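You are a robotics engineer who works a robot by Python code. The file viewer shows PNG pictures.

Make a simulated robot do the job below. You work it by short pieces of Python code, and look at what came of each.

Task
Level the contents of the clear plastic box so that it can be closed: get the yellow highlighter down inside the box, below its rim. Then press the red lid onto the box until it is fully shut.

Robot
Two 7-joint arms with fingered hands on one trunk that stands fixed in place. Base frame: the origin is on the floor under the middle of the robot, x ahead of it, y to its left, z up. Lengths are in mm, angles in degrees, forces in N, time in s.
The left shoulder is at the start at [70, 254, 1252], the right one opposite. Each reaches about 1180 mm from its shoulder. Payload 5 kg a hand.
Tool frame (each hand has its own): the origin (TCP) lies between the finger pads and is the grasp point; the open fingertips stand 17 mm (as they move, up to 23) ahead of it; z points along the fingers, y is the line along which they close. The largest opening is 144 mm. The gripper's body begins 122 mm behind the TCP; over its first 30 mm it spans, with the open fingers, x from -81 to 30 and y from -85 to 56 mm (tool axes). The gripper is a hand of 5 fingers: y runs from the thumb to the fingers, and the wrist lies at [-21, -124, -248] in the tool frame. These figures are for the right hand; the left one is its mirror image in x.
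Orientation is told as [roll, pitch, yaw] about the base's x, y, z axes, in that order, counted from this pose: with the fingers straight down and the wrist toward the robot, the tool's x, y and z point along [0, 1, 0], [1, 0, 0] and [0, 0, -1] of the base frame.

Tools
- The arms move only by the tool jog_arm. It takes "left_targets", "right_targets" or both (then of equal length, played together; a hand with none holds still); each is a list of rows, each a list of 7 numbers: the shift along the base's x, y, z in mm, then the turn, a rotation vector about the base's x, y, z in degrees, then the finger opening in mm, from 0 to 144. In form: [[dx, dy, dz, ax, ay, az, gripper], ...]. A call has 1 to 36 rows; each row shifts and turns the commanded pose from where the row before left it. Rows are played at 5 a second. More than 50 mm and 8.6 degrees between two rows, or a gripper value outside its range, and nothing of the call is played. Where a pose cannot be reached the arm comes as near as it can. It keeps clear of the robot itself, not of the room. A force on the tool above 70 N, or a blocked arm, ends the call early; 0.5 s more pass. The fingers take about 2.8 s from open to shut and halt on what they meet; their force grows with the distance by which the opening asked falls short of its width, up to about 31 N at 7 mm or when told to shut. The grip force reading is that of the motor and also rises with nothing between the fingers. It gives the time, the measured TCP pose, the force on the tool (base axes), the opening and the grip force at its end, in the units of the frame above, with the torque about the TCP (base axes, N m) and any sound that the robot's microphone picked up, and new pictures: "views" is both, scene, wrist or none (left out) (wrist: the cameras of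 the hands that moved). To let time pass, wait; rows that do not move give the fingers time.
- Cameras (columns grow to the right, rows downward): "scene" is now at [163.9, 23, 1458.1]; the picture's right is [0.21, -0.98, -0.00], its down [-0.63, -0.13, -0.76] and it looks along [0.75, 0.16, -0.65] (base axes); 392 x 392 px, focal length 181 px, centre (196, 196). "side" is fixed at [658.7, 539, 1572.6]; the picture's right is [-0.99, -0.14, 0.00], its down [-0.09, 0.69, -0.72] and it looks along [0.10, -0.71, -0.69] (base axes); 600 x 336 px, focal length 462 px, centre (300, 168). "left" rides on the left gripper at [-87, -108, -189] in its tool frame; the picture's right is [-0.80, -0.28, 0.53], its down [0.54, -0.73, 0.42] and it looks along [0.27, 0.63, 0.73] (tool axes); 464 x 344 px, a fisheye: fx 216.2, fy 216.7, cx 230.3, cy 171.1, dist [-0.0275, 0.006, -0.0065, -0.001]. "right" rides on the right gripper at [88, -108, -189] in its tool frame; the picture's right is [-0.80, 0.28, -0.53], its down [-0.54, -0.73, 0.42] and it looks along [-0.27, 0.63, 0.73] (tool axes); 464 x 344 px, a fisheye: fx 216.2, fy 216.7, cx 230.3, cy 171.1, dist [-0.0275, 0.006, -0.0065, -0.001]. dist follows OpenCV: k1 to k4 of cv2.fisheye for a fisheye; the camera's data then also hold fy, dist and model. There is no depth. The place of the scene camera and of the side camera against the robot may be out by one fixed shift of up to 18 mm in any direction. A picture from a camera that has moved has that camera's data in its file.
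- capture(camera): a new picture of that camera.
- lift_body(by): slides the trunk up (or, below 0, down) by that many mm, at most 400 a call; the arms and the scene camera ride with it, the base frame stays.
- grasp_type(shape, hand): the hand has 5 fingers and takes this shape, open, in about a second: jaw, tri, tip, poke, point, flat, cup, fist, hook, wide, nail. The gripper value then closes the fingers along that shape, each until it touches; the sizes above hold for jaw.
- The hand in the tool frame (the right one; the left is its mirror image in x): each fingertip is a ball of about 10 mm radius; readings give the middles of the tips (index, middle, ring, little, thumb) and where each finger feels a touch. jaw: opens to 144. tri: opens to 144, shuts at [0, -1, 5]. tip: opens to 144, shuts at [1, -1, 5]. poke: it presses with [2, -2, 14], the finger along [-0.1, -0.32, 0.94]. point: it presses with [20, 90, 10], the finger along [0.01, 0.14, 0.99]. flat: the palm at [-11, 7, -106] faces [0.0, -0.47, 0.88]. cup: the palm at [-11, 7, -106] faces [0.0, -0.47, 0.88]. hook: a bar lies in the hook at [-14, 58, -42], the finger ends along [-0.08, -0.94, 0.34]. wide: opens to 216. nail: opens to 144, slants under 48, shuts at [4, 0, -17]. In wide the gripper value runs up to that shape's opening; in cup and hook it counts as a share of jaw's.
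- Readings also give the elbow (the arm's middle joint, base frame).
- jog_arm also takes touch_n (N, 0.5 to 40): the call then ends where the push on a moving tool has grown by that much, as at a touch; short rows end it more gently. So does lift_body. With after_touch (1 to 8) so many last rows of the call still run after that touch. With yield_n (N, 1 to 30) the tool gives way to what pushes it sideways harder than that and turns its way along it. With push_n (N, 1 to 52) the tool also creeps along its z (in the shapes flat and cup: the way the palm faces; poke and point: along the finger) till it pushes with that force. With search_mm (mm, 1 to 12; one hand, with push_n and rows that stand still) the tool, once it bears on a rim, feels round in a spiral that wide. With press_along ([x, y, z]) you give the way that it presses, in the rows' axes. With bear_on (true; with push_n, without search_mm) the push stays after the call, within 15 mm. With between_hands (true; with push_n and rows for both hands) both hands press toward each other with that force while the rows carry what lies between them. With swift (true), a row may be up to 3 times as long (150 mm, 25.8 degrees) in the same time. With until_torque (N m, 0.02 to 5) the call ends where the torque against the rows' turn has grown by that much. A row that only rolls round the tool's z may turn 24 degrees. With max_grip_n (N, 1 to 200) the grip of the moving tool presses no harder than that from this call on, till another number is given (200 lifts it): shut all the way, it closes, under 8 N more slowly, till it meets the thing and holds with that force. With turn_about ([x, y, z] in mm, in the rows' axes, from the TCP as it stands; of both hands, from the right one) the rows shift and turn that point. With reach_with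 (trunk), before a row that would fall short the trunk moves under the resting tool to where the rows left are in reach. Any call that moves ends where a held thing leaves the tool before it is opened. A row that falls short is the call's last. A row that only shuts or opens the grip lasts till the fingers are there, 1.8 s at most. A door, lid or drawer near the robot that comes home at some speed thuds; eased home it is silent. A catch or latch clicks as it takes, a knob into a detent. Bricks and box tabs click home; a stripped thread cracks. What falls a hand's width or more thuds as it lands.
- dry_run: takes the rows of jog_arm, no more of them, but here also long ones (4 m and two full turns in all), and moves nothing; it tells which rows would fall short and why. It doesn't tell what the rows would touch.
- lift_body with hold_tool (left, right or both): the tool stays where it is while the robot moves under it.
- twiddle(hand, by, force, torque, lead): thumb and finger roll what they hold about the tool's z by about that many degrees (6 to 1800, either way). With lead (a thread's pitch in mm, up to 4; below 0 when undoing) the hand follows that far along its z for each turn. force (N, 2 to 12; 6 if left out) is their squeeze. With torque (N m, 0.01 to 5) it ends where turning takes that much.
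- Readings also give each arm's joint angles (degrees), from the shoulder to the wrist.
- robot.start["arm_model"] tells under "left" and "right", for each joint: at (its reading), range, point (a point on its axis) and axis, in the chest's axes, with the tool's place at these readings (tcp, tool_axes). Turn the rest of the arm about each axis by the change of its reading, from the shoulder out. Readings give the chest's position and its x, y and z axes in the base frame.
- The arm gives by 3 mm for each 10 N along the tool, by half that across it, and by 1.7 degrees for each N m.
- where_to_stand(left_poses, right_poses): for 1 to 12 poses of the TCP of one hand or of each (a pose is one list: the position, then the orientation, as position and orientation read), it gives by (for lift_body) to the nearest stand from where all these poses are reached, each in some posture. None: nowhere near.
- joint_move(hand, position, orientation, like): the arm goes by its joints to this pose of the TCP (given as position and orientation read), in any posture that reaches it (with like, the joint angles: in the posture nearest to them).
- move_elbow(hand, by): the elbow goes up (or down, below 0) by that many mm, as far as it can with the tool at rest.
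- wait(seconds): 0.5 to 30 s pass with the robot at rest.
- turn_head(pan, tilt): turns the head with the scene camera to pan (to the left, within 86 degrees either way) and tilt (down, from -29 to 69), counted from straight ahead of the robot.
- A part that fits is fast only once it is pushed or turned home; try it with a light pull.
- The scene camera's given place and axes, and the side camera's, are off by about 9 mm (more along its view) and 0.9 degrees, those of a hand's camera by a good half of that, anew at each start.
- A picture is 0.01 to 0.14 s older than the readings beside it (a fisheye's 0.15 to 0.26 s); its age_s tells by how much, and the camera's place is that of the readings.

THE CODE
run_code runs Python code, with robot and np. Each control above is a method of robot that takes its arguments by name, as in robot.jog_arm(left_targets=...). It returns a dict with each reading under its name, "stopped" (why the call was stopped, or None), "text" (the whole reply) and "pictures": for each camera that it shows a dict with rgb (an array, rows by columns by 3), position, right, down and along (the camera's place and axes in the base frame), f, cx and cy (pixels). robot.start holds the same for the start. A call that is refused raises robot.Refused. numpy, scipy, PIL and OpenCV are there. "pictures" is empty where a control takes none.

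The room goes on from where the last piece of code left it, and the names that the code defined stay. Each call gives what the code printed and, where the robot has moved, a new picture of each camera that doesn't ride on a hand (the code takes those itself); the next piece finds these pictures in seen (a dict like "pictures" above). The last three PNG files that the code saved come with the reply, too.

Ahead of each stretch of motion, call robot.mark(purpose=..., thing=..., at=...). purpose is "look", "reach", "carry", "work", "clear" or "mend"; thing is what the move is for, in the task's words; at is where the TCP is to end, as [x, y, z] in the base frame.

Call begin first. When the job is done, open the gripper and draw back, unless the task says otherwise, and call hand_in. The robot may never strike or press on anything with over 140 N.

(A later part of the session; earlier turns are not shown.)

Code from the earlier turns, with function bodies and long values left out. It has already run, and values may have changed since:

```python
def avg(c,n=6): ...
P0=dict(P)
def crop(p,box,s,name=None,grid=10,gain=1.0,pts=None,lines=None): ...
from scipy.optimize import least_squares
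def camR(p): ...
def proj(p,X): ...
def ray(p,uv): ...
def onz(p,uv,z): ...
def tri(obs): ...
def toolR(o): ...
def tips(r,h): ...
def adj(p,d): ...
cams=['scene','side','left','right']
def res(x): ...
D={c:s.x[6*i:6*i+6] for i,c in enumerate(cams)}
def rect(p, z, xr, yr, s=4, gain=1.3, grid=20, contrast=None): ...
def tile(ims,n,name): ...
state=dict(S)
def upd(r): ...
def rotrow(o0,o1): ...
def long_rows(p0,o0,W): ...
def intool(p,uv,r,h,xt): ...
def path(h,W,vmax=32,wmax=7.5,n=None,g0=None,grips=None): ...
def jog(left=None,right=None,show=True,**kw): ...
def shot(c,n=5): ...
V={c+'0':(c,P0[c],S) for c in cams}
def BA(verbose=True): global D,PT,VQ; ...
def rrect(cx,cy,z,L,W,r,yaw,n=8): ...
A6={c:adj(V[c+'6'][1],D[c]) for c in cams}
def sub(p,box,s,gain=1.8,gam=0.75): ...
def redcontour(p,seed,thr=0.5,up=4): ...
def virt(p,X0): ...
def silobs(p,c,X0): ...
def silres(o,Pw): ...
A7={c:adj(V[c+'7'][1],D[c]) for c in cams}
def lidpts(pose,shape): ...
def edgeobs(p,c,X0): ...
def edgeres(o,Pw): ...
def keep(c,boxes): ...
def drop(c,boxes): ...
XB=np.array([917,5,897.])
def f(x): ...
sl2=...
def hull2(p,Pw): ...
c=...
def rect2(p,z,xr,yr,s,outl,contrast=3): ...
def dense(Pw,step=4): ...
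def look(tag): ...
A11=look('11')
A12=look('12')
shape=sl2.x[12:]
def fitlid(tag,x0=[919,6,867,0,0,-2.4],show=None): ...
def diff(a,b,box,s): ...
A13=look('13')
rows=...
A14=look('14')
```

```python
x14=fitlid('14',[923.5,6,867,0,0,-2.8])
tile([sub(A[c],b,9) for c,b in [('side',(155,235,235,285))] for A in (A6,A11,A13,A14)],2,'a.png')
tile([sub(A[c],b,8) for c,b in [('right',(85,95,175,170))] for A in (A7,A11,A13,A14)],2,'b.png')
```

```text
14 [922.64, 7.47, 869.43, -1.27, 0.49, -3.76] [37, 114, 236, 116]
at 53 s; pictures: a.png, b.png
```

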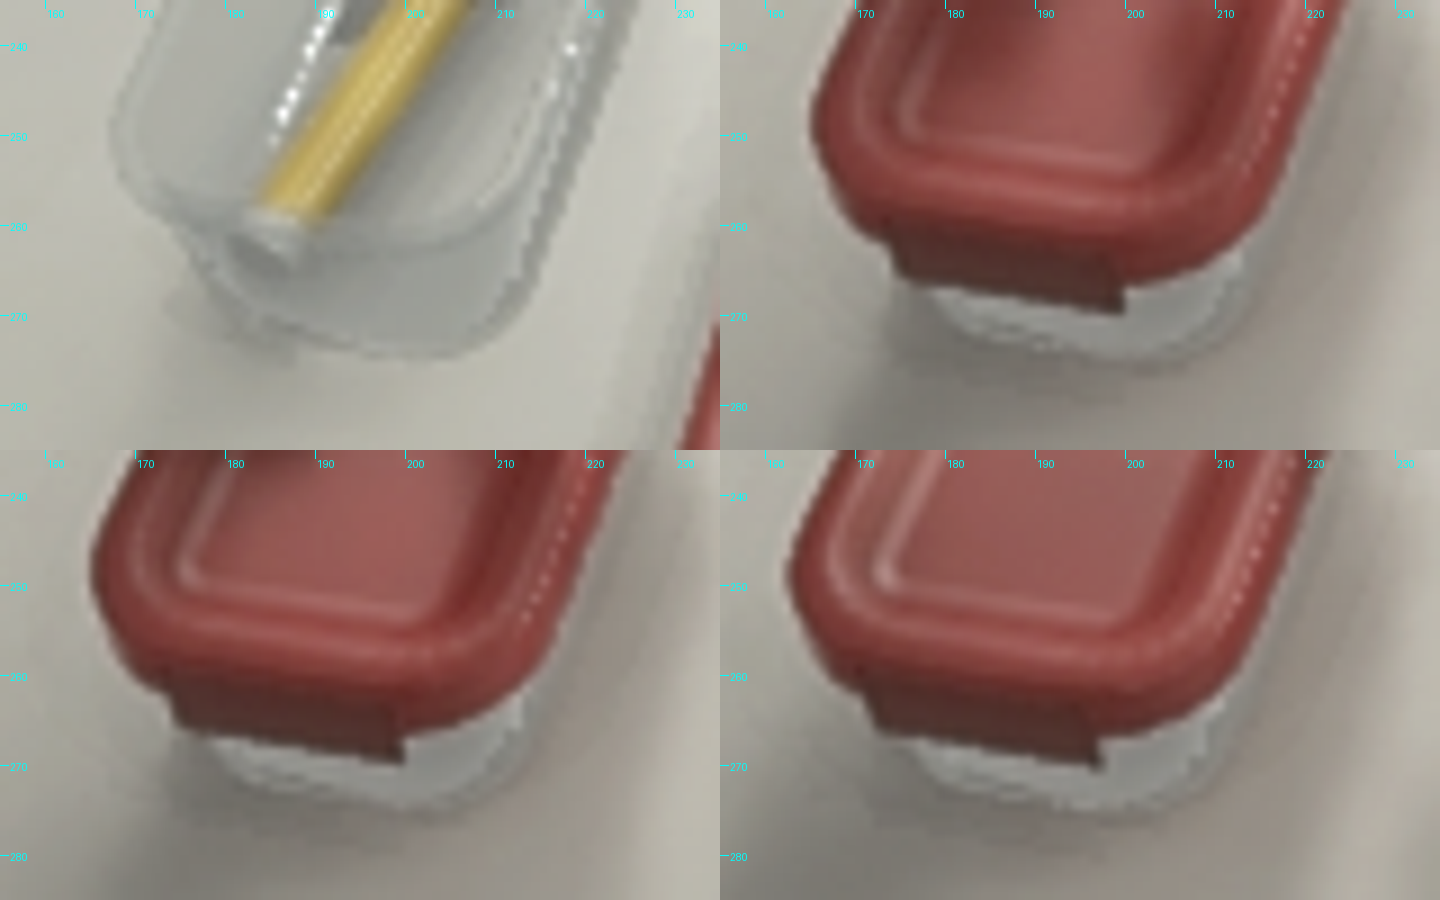

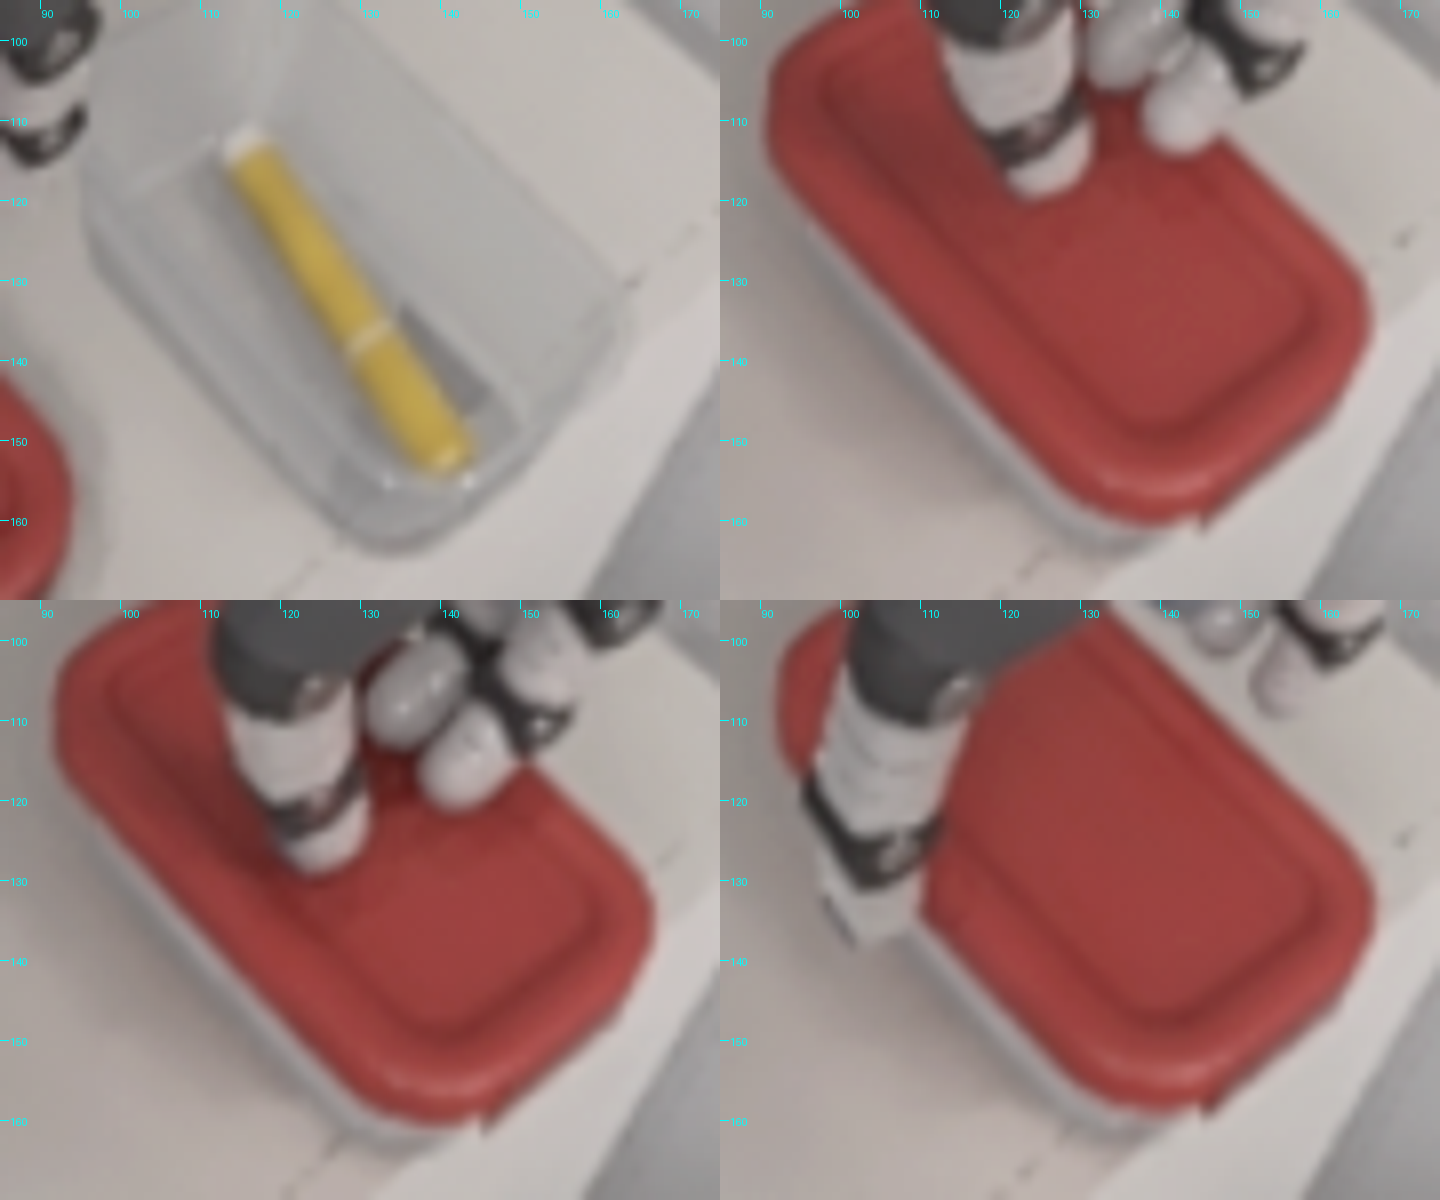

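```python
robot.mark(purpose='reach',thing='red lid',at=[923.7,6.7,867])
r=jog(left=[[2.5,0.6,-4,0.1,0,-0.4,110],[2,0.5,-7,0,0,-0.4,110],[0.3,0,-5,0,0,0,108],[0,0,-2,0,0,0,106]],touch_n=3,show=False)
print(r['stopped'],r['left_position'],r['left_orientation'])
if not r['stopped']:
    r=jog(left=[[0,0,0,0,0,0,80]]*3,max_grip_n=12,show=False); print(r['stopped'],r['left_position'],r.get('left_touch'),r['left_mean force'])
    A15=look('15')
    robot.mark(purpose='work',thing='red lid',at=[923.7,6.7,875])
    r=jog(left=[[0,0,2,0,0,0,80],[0,0,3,0,0,0,80],[0,0,3,0,0,0,80]]+[[0,0,0,0,0,0,80]]*3)
    A16=look('16')
    tile([sub(A['side'],(155,225,235,285),9) for A in (A15,A16)]+[sub(A['right'],(95,110,175,170),9) for A in (A15,A16)],2,'a.png')
    tile([sub(A['scene'],(210,175,260,215),14) for A in (A15,A16)],2,'b.png')
```

```text
None [923.9, 6.6, 867.9] [-0.2, 0.2, -3.0]
None [924.0, 7.9, 866.9] [[-12.7, 46.4, 6.1], [12.3, 47.3, 5.1], None, None, [-0.2, -51.6, 5.3]] [0.02, 0.0, 0.0]
time_s: 57.6
left_position: [923.9, 8.4, 875.0]
left_orientation: [-0.1, 0.1, -3.0]
left_wrist_force: [0.1, 0.7, -1.4]
left_mean force: [0.01, 0.12, -0.8]
left_moment: [0.02, 0.0, 0.0]
left_grip_width: 93.1
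left_gripper_force: 11.6
left_shape: tri
left_fingertips: [[-12.5, 53.7, 6.0], [11.9, 55.6, 5.2], [35.2, -7.0, -91.9], [52.0, -7.5, -99.9], [0.3, -59.0, 5.0]]
left_touch: [[-12.8, 45.5, 6.5], [12.6, 46.8, 5.1], -, -, [-0.1, -51.3, 5.5]]
left_joint angles: [57.3, 10.1, -49.3, 72.9, 23.4, -78.5, 39.8]
left_elbow: [474.3, 309.4, 1024.3]
right_position: [814.4, -215.9, 1019.7]
right_orientation: [0.2, -0.1, 10.0]
right_wrist_force: [-0.4, 0.2, 1.0]
right_mean force: [-0.12, 0.14, -0.07]
right_moment: [0.0, -0.01, -0.01]
right_grip_width: 67.2
right_gripper_force: 0.1
right_shape: tri
right_fingertips: [[12.1, 45.1, 6.7], [-11.8, 45.1, 6.6], [-34.7, -10.7, -78.6], [-51.3, -11.7, -87.3], [-0.8, -46.6, 3.9]]
right_joint angles: [56.0, 36.1, -39.0, 102.8, 44.4, -90.3, 31.2]
right_elbow: [413.5, -512.1, 1059.6]
left joints allow a turn about the tool's z of: [90.0, -80.0]
trunk travel left (down, up): [-352.0, 588.0]
chest position: [8.3, -1.3, 1253.3]
chest axes: [[1.0, 0.0, -0.0069], [0.0, 1.0, 0.0011], [0.0069, -0.0011, 1.0]]
head pan, tilt: [11.9, 39.9]
at 58 s; pictures: scene, side, a.png, b.png
```

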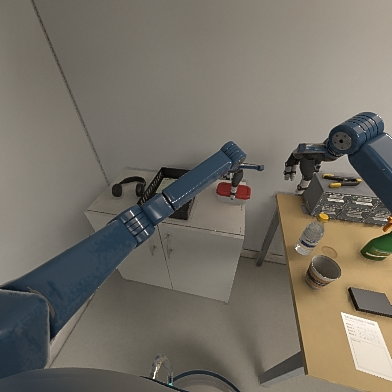

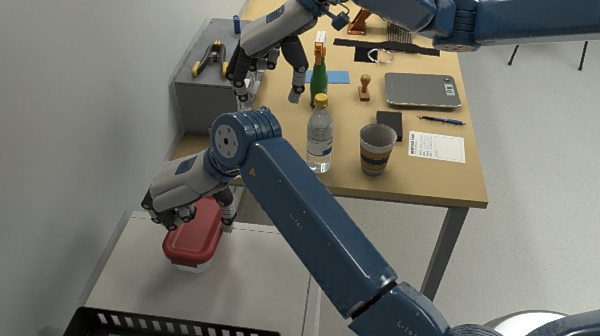

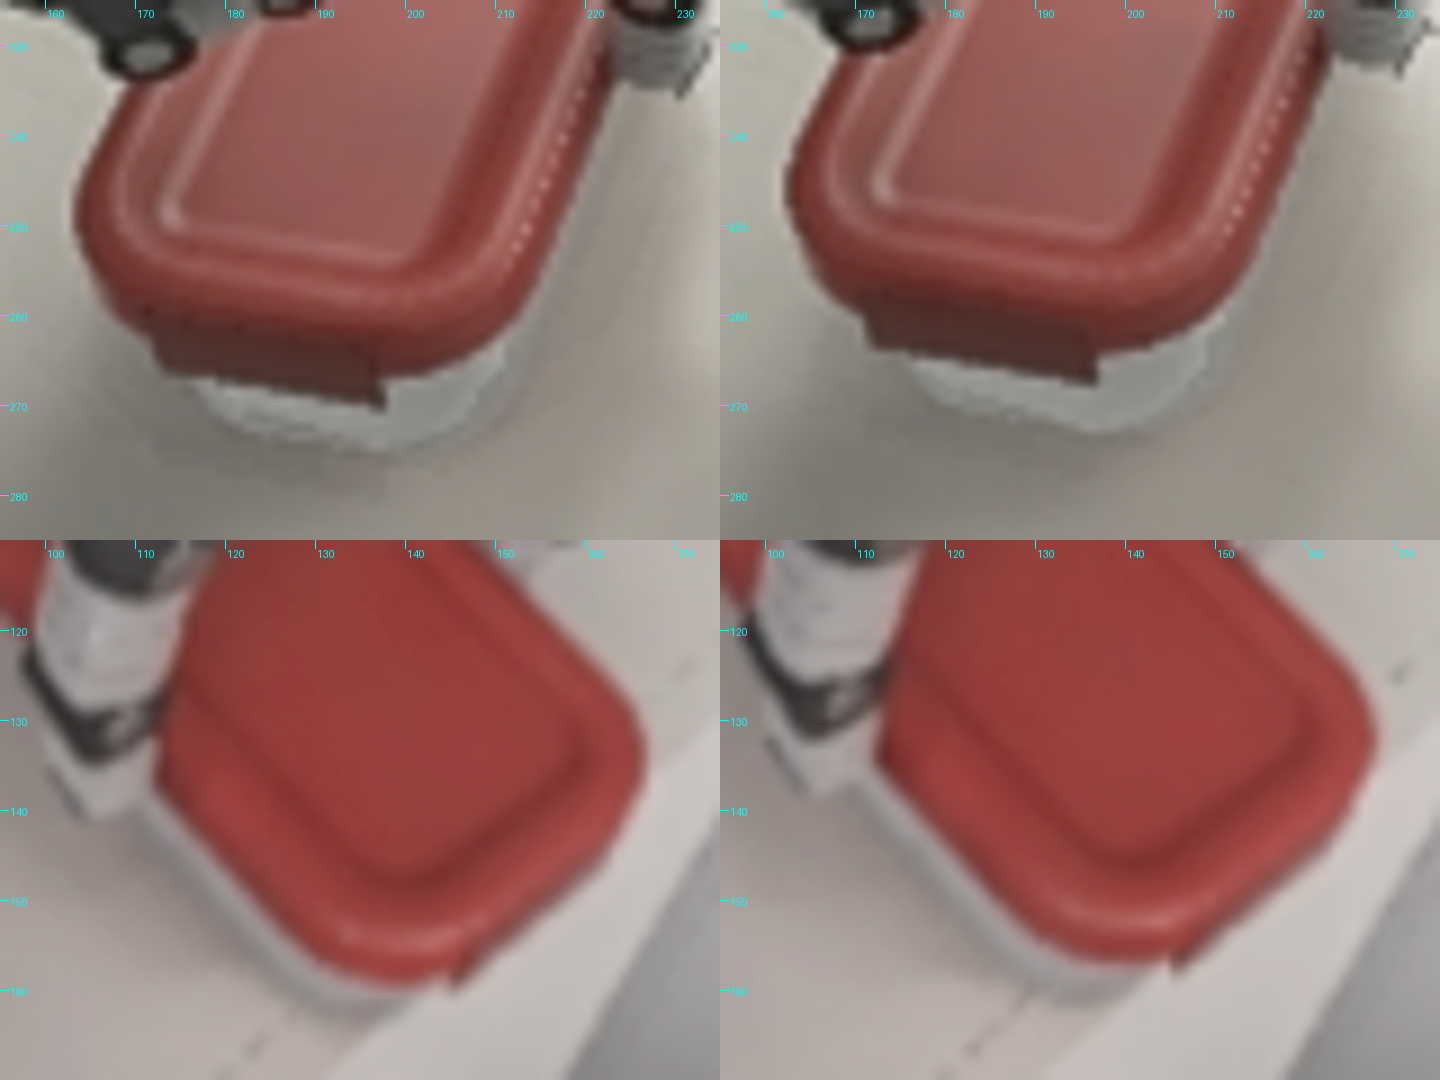

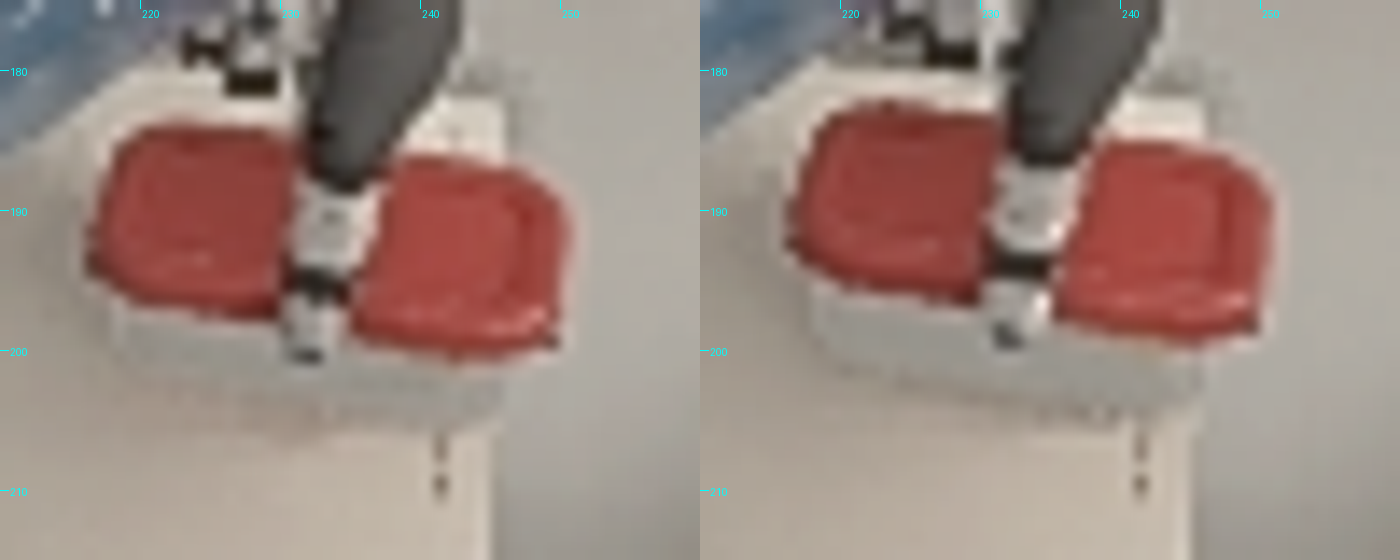

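```python
robot.mark(purpose='carry',thing='clear plastic box',at=[923.9,8,866.5])
r=jog(left=[[0,0,-3,0,0,0,80],[0,0,-2.5,0,0,0,80],[0,0,-2,0,0,0,80],[0,0,-1.5,0,0,0,80],[0,0,0,0,0,0,80]],touch_n=2.5,show=False)
print(r['stopped'],r['left_position'],r['left_wrist_force'],r.get('left_mean force'))
robot.mark(purpose='clear',thing='red lid',at=[760,250,1050])
r=jog(left=[[0,0,0,0,0,0,112]],show=False); print(r['stopped'],r['left_position'],r['left_grip_width'],r.get('left_touch'))
p=state['left_position']
rows=path('left',[([p[0],p[1],905],[0,0,-3],114),([890,55,980],[0,0,-2],126),([760,250,1050],[0,0,0],144)],g0=112)
print(robot.dry_run(left_targets=rows)['text'])
r=jog(left=rows)
A17=look('17')
fitlid('17',[923,7.5,868,0,0,-3.2])
sub(A17['side'],(140,175,260,290),8).save('side.png')
c=proj(A17['left'],[923,7,840])[0].astype(int)
tile([sub(A17['left'],(c[0]-55,c[1]-45,c[0]+55,c[1]+45),7),sub(A17['right'],(75,85,185,175),7)],2,'a.png')
sub(A17['scene'],(205,170,265,215),14).save('scene.png')
```

```text
None [923.7, 7.2, 865.8] [0.6, 0.4, 0.9] None
None [923.6, 7.0, 865.4] 112.3 None
every row is in reach
left fingertips at the last pose, as now bent (base frame): [[826.0, 237.0, 1045.0], [826.0, 262.0, 1046.0], [750.0, 286.0, 1132.0], [748.0, 303.0, 1138.0], [693.0, 251.0, 1047.0]]
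time_s: 65.0
left_position: [760.1, 250.8, 1051.4]
left_orientation: [-0.3, -0.3, -0.4]
left_wrist_force: [-0.5, -0.2, -0.5]
left_moment: [0.0, 0.0, 0.02]
left_grip_width: 136.0
left_gripper_force: 0.1
left_shape: tri
left_fingertips: [[-13.5, 81.5, 3.9], [12.5, 81.3, 5.6], [35.7, -9.5, -77.8], [51.6, -11.1, -88.4], [0.2, -81.8, 3.0]]
left_joint angles: [52.5, 38.2, -32.3, 112.5, 41.3, -101.0, 39.4]
left_elbow: [390.2, 529.1, 1048.3]
right_position: [816.0, -214.1, 1020.3]
right_orientation: [0.1, -0.1, 10.0]
right_wrist_force: [-0.3, -0.2, 0.2]
right_moment: [-0.03, 0.01, 0.0]
right_grip_width: 67.2
right_gripper_force: 0.0
right_shape: tri
right_fingertips: [[12.1, 45.1, 6.7], [-11.8, 45.1, 6.6], [-34.7, -10.7, -78.6], [-51.3, -11.7, -87.3], [-0.8, -46.6, 3.9]]
right_joint angles: [56.1, 36.1, -39.0, 102.7, 44.4, -90.3, 31.1]
right_elbow: [412.0, -511.6, 1057.6]
left joints allow a turn about the tool's z of: [210.0, -130.0]
trunk travel left (down, up): [-352.0, 588.0]
chest position: [7.2, -0.0, 1253.5]
chest axes: [[1.0, 0.0001, -0.0061], [-0.0001, 1.0, -0.0001], [0.0061, 0.0001, 1.0]]
head pan, tilt: [11.9, 39.9]
Traceback (most recent call last):
  File "code38", line 12, in <module>
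    fitlid('17',[923,7.5,868,0,0,-3.2])
    ~~~~~~^^^^^^^^^^^^^^^^^^^^^^^^^^^^^
  File "code33", line 15, in fitlid
    m=(np.abs(e)<1.6)&~tab; cs[c]=(p,cc[m]); obs.append(edgeobs(p,cc[m],XB))
                                                        ~~~~~~~^^^^^^^^^^^^
  File "code28", line 8, in edgeobs
    M=virt(p,X0); d=np.array([ray(p,uv) for uv in c])@M.T
                    ~~~~~~~~~~~~~~~~~~~~~~~~~~~~~~~~~^~~~
ValueError: matmul: Input operand 1 has a mismatch in its core dimension 0, with gufunc signature (n?,k),(k,m?)->(n?,m?) (size 3 is different from 0)
at 76 s; pictures: scene, side
```

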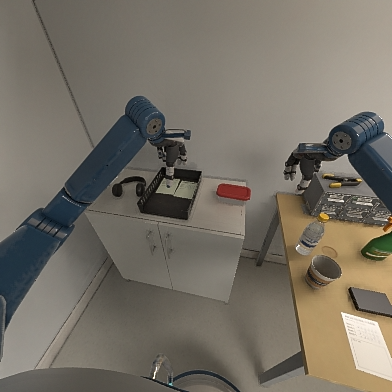

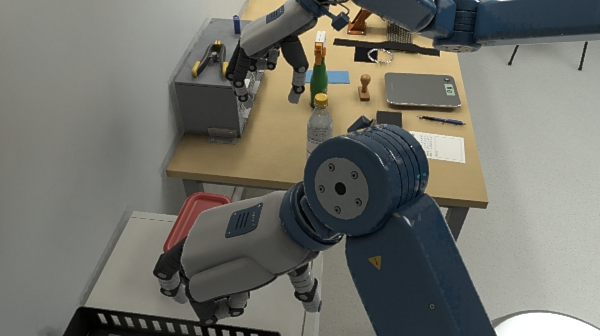

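```python
A18=look('18'); V.pop('side18')
fitlid('18',[923,7.5,868,0,0,-3.2])
print(robot.capture(camera='scene')['text'][:200])
c=proj(A18['left'],[923,7,840])[0].astype(int)
tile([sub(A18['left'],(c[0]-55,c[1]-45,c[0]+55,c[1]+45),7),sub(A18['right'],(75,85,185,175),7)],2,'a.png')
tile([sub(A,(100,155,265,245),7) for A in (P0['scene'],A18['scene'])],1,'scene.png')
```

```text
18 [920.45, 7.22, 868.23, -0.6, -0.02, -3.86] [91, 176, 172]
taken
at 90 s; pictures: a.png, scene.png
```

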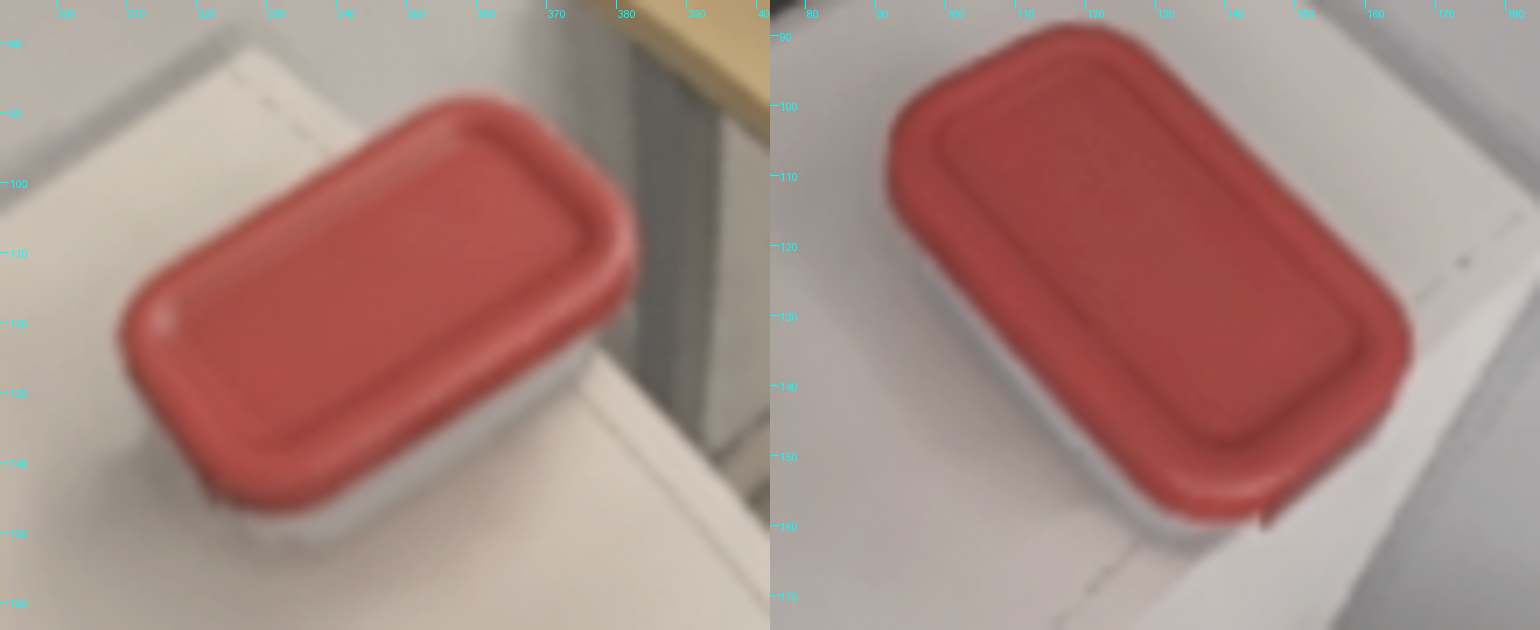

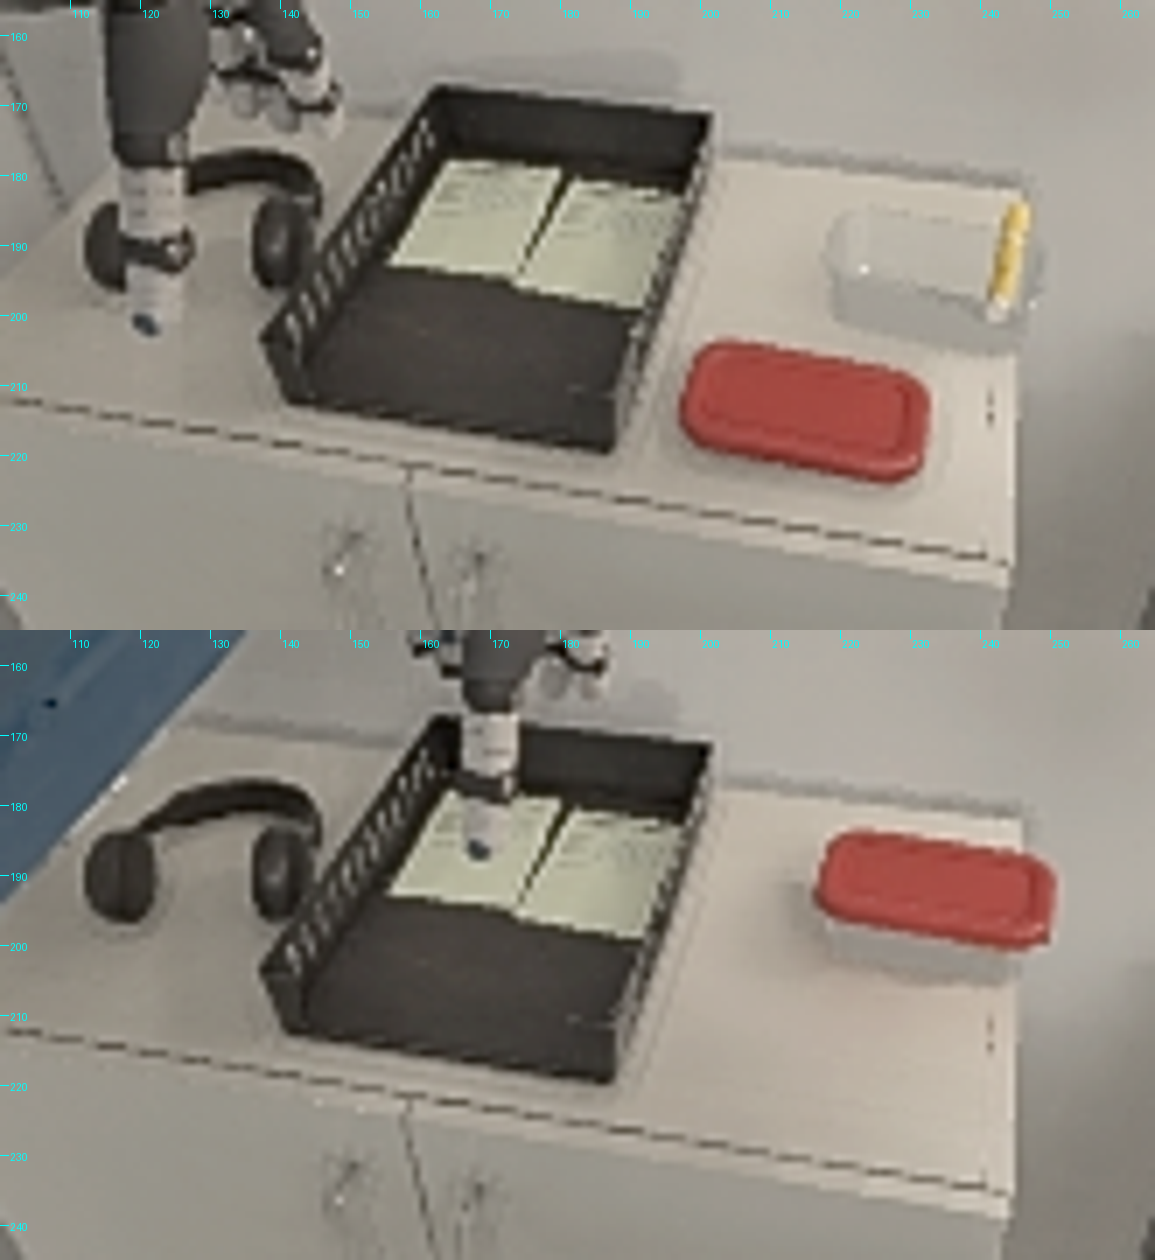

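```python
B={c:shot(c,4) for c in ['left','right','side']}
ims=[diff(A17['left'],B['left'],(295,70,405,160),7),diff(A17['right'],B['right'],(75,85,185,175),7)]
tile(ims,2,'a.png')
diff(A17['side'],B['side'],(0,0,600,336),2).save('b.png')
r=robot.wait(seconds=2); print(r['time_s'],r['left_grip_width'],r['left_position'],r['right_position'],[l for l in r['text'].split('\n') if 'sound' in l or 'hear' in l])
```

```text
100.7 136.0 [760.1, 250.8, 1051.4] [816.0, -214.2, 1020.3] []
at 101 s; pictures: scene, side, a.png, b.png
```

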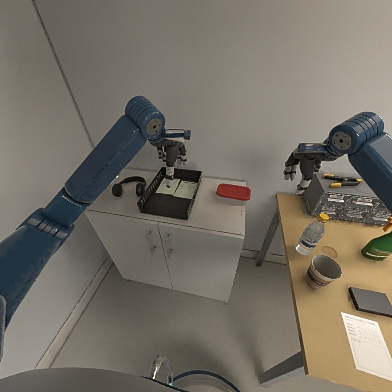

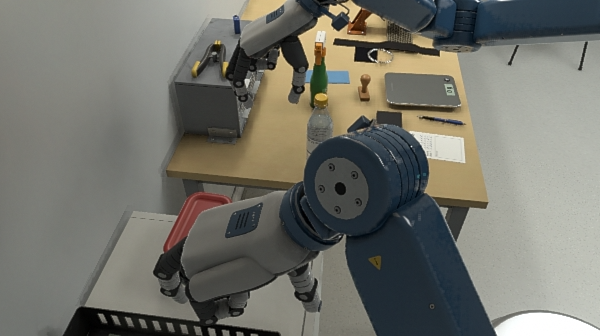

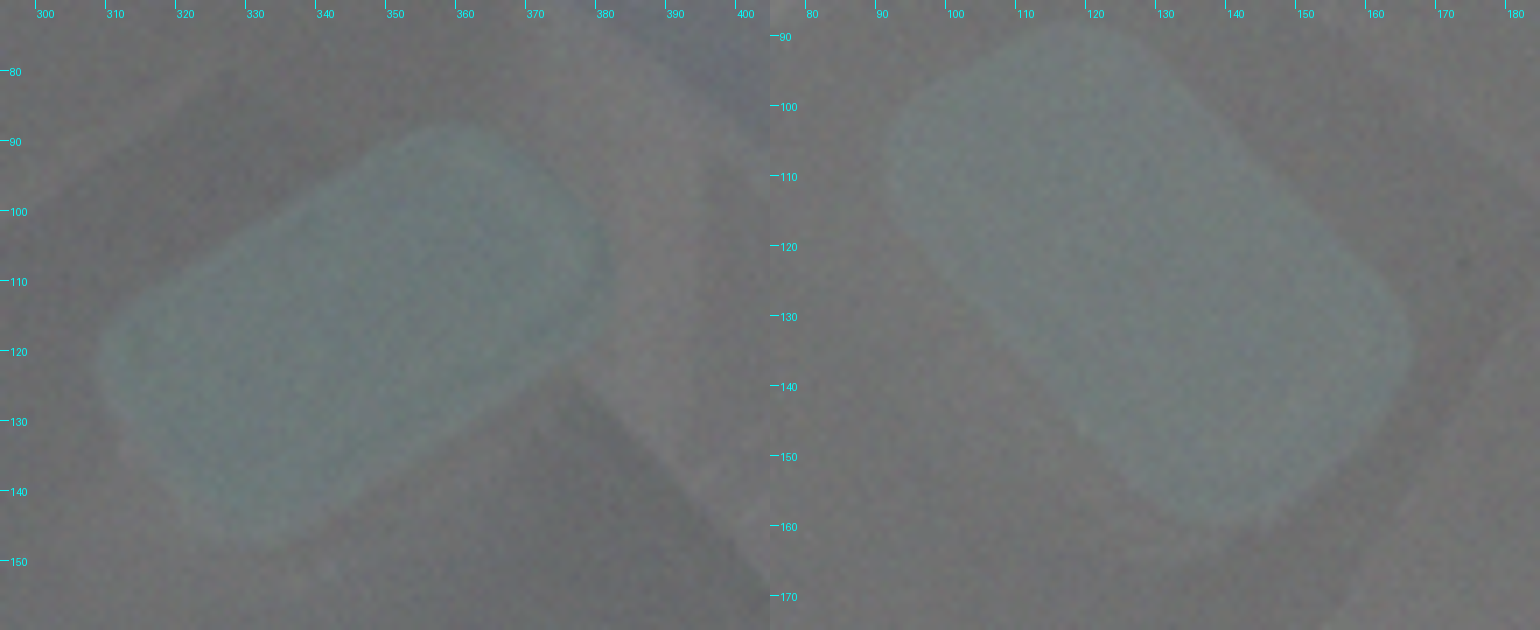

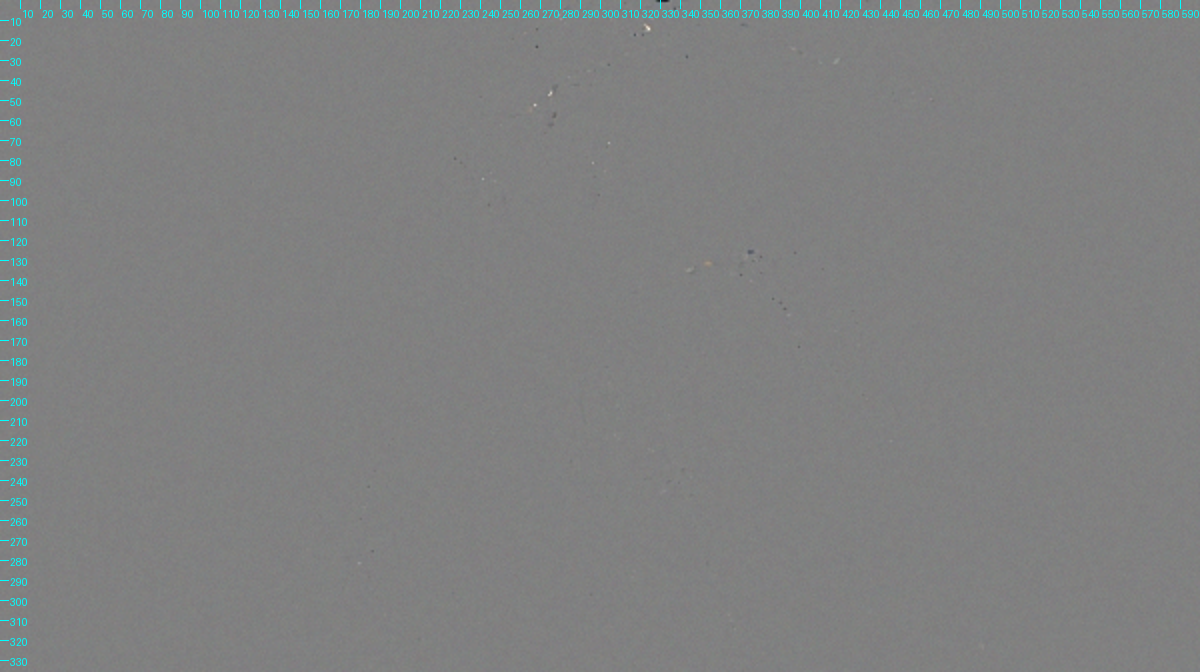

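Request:
hand_in()

```text
Handed in.
```

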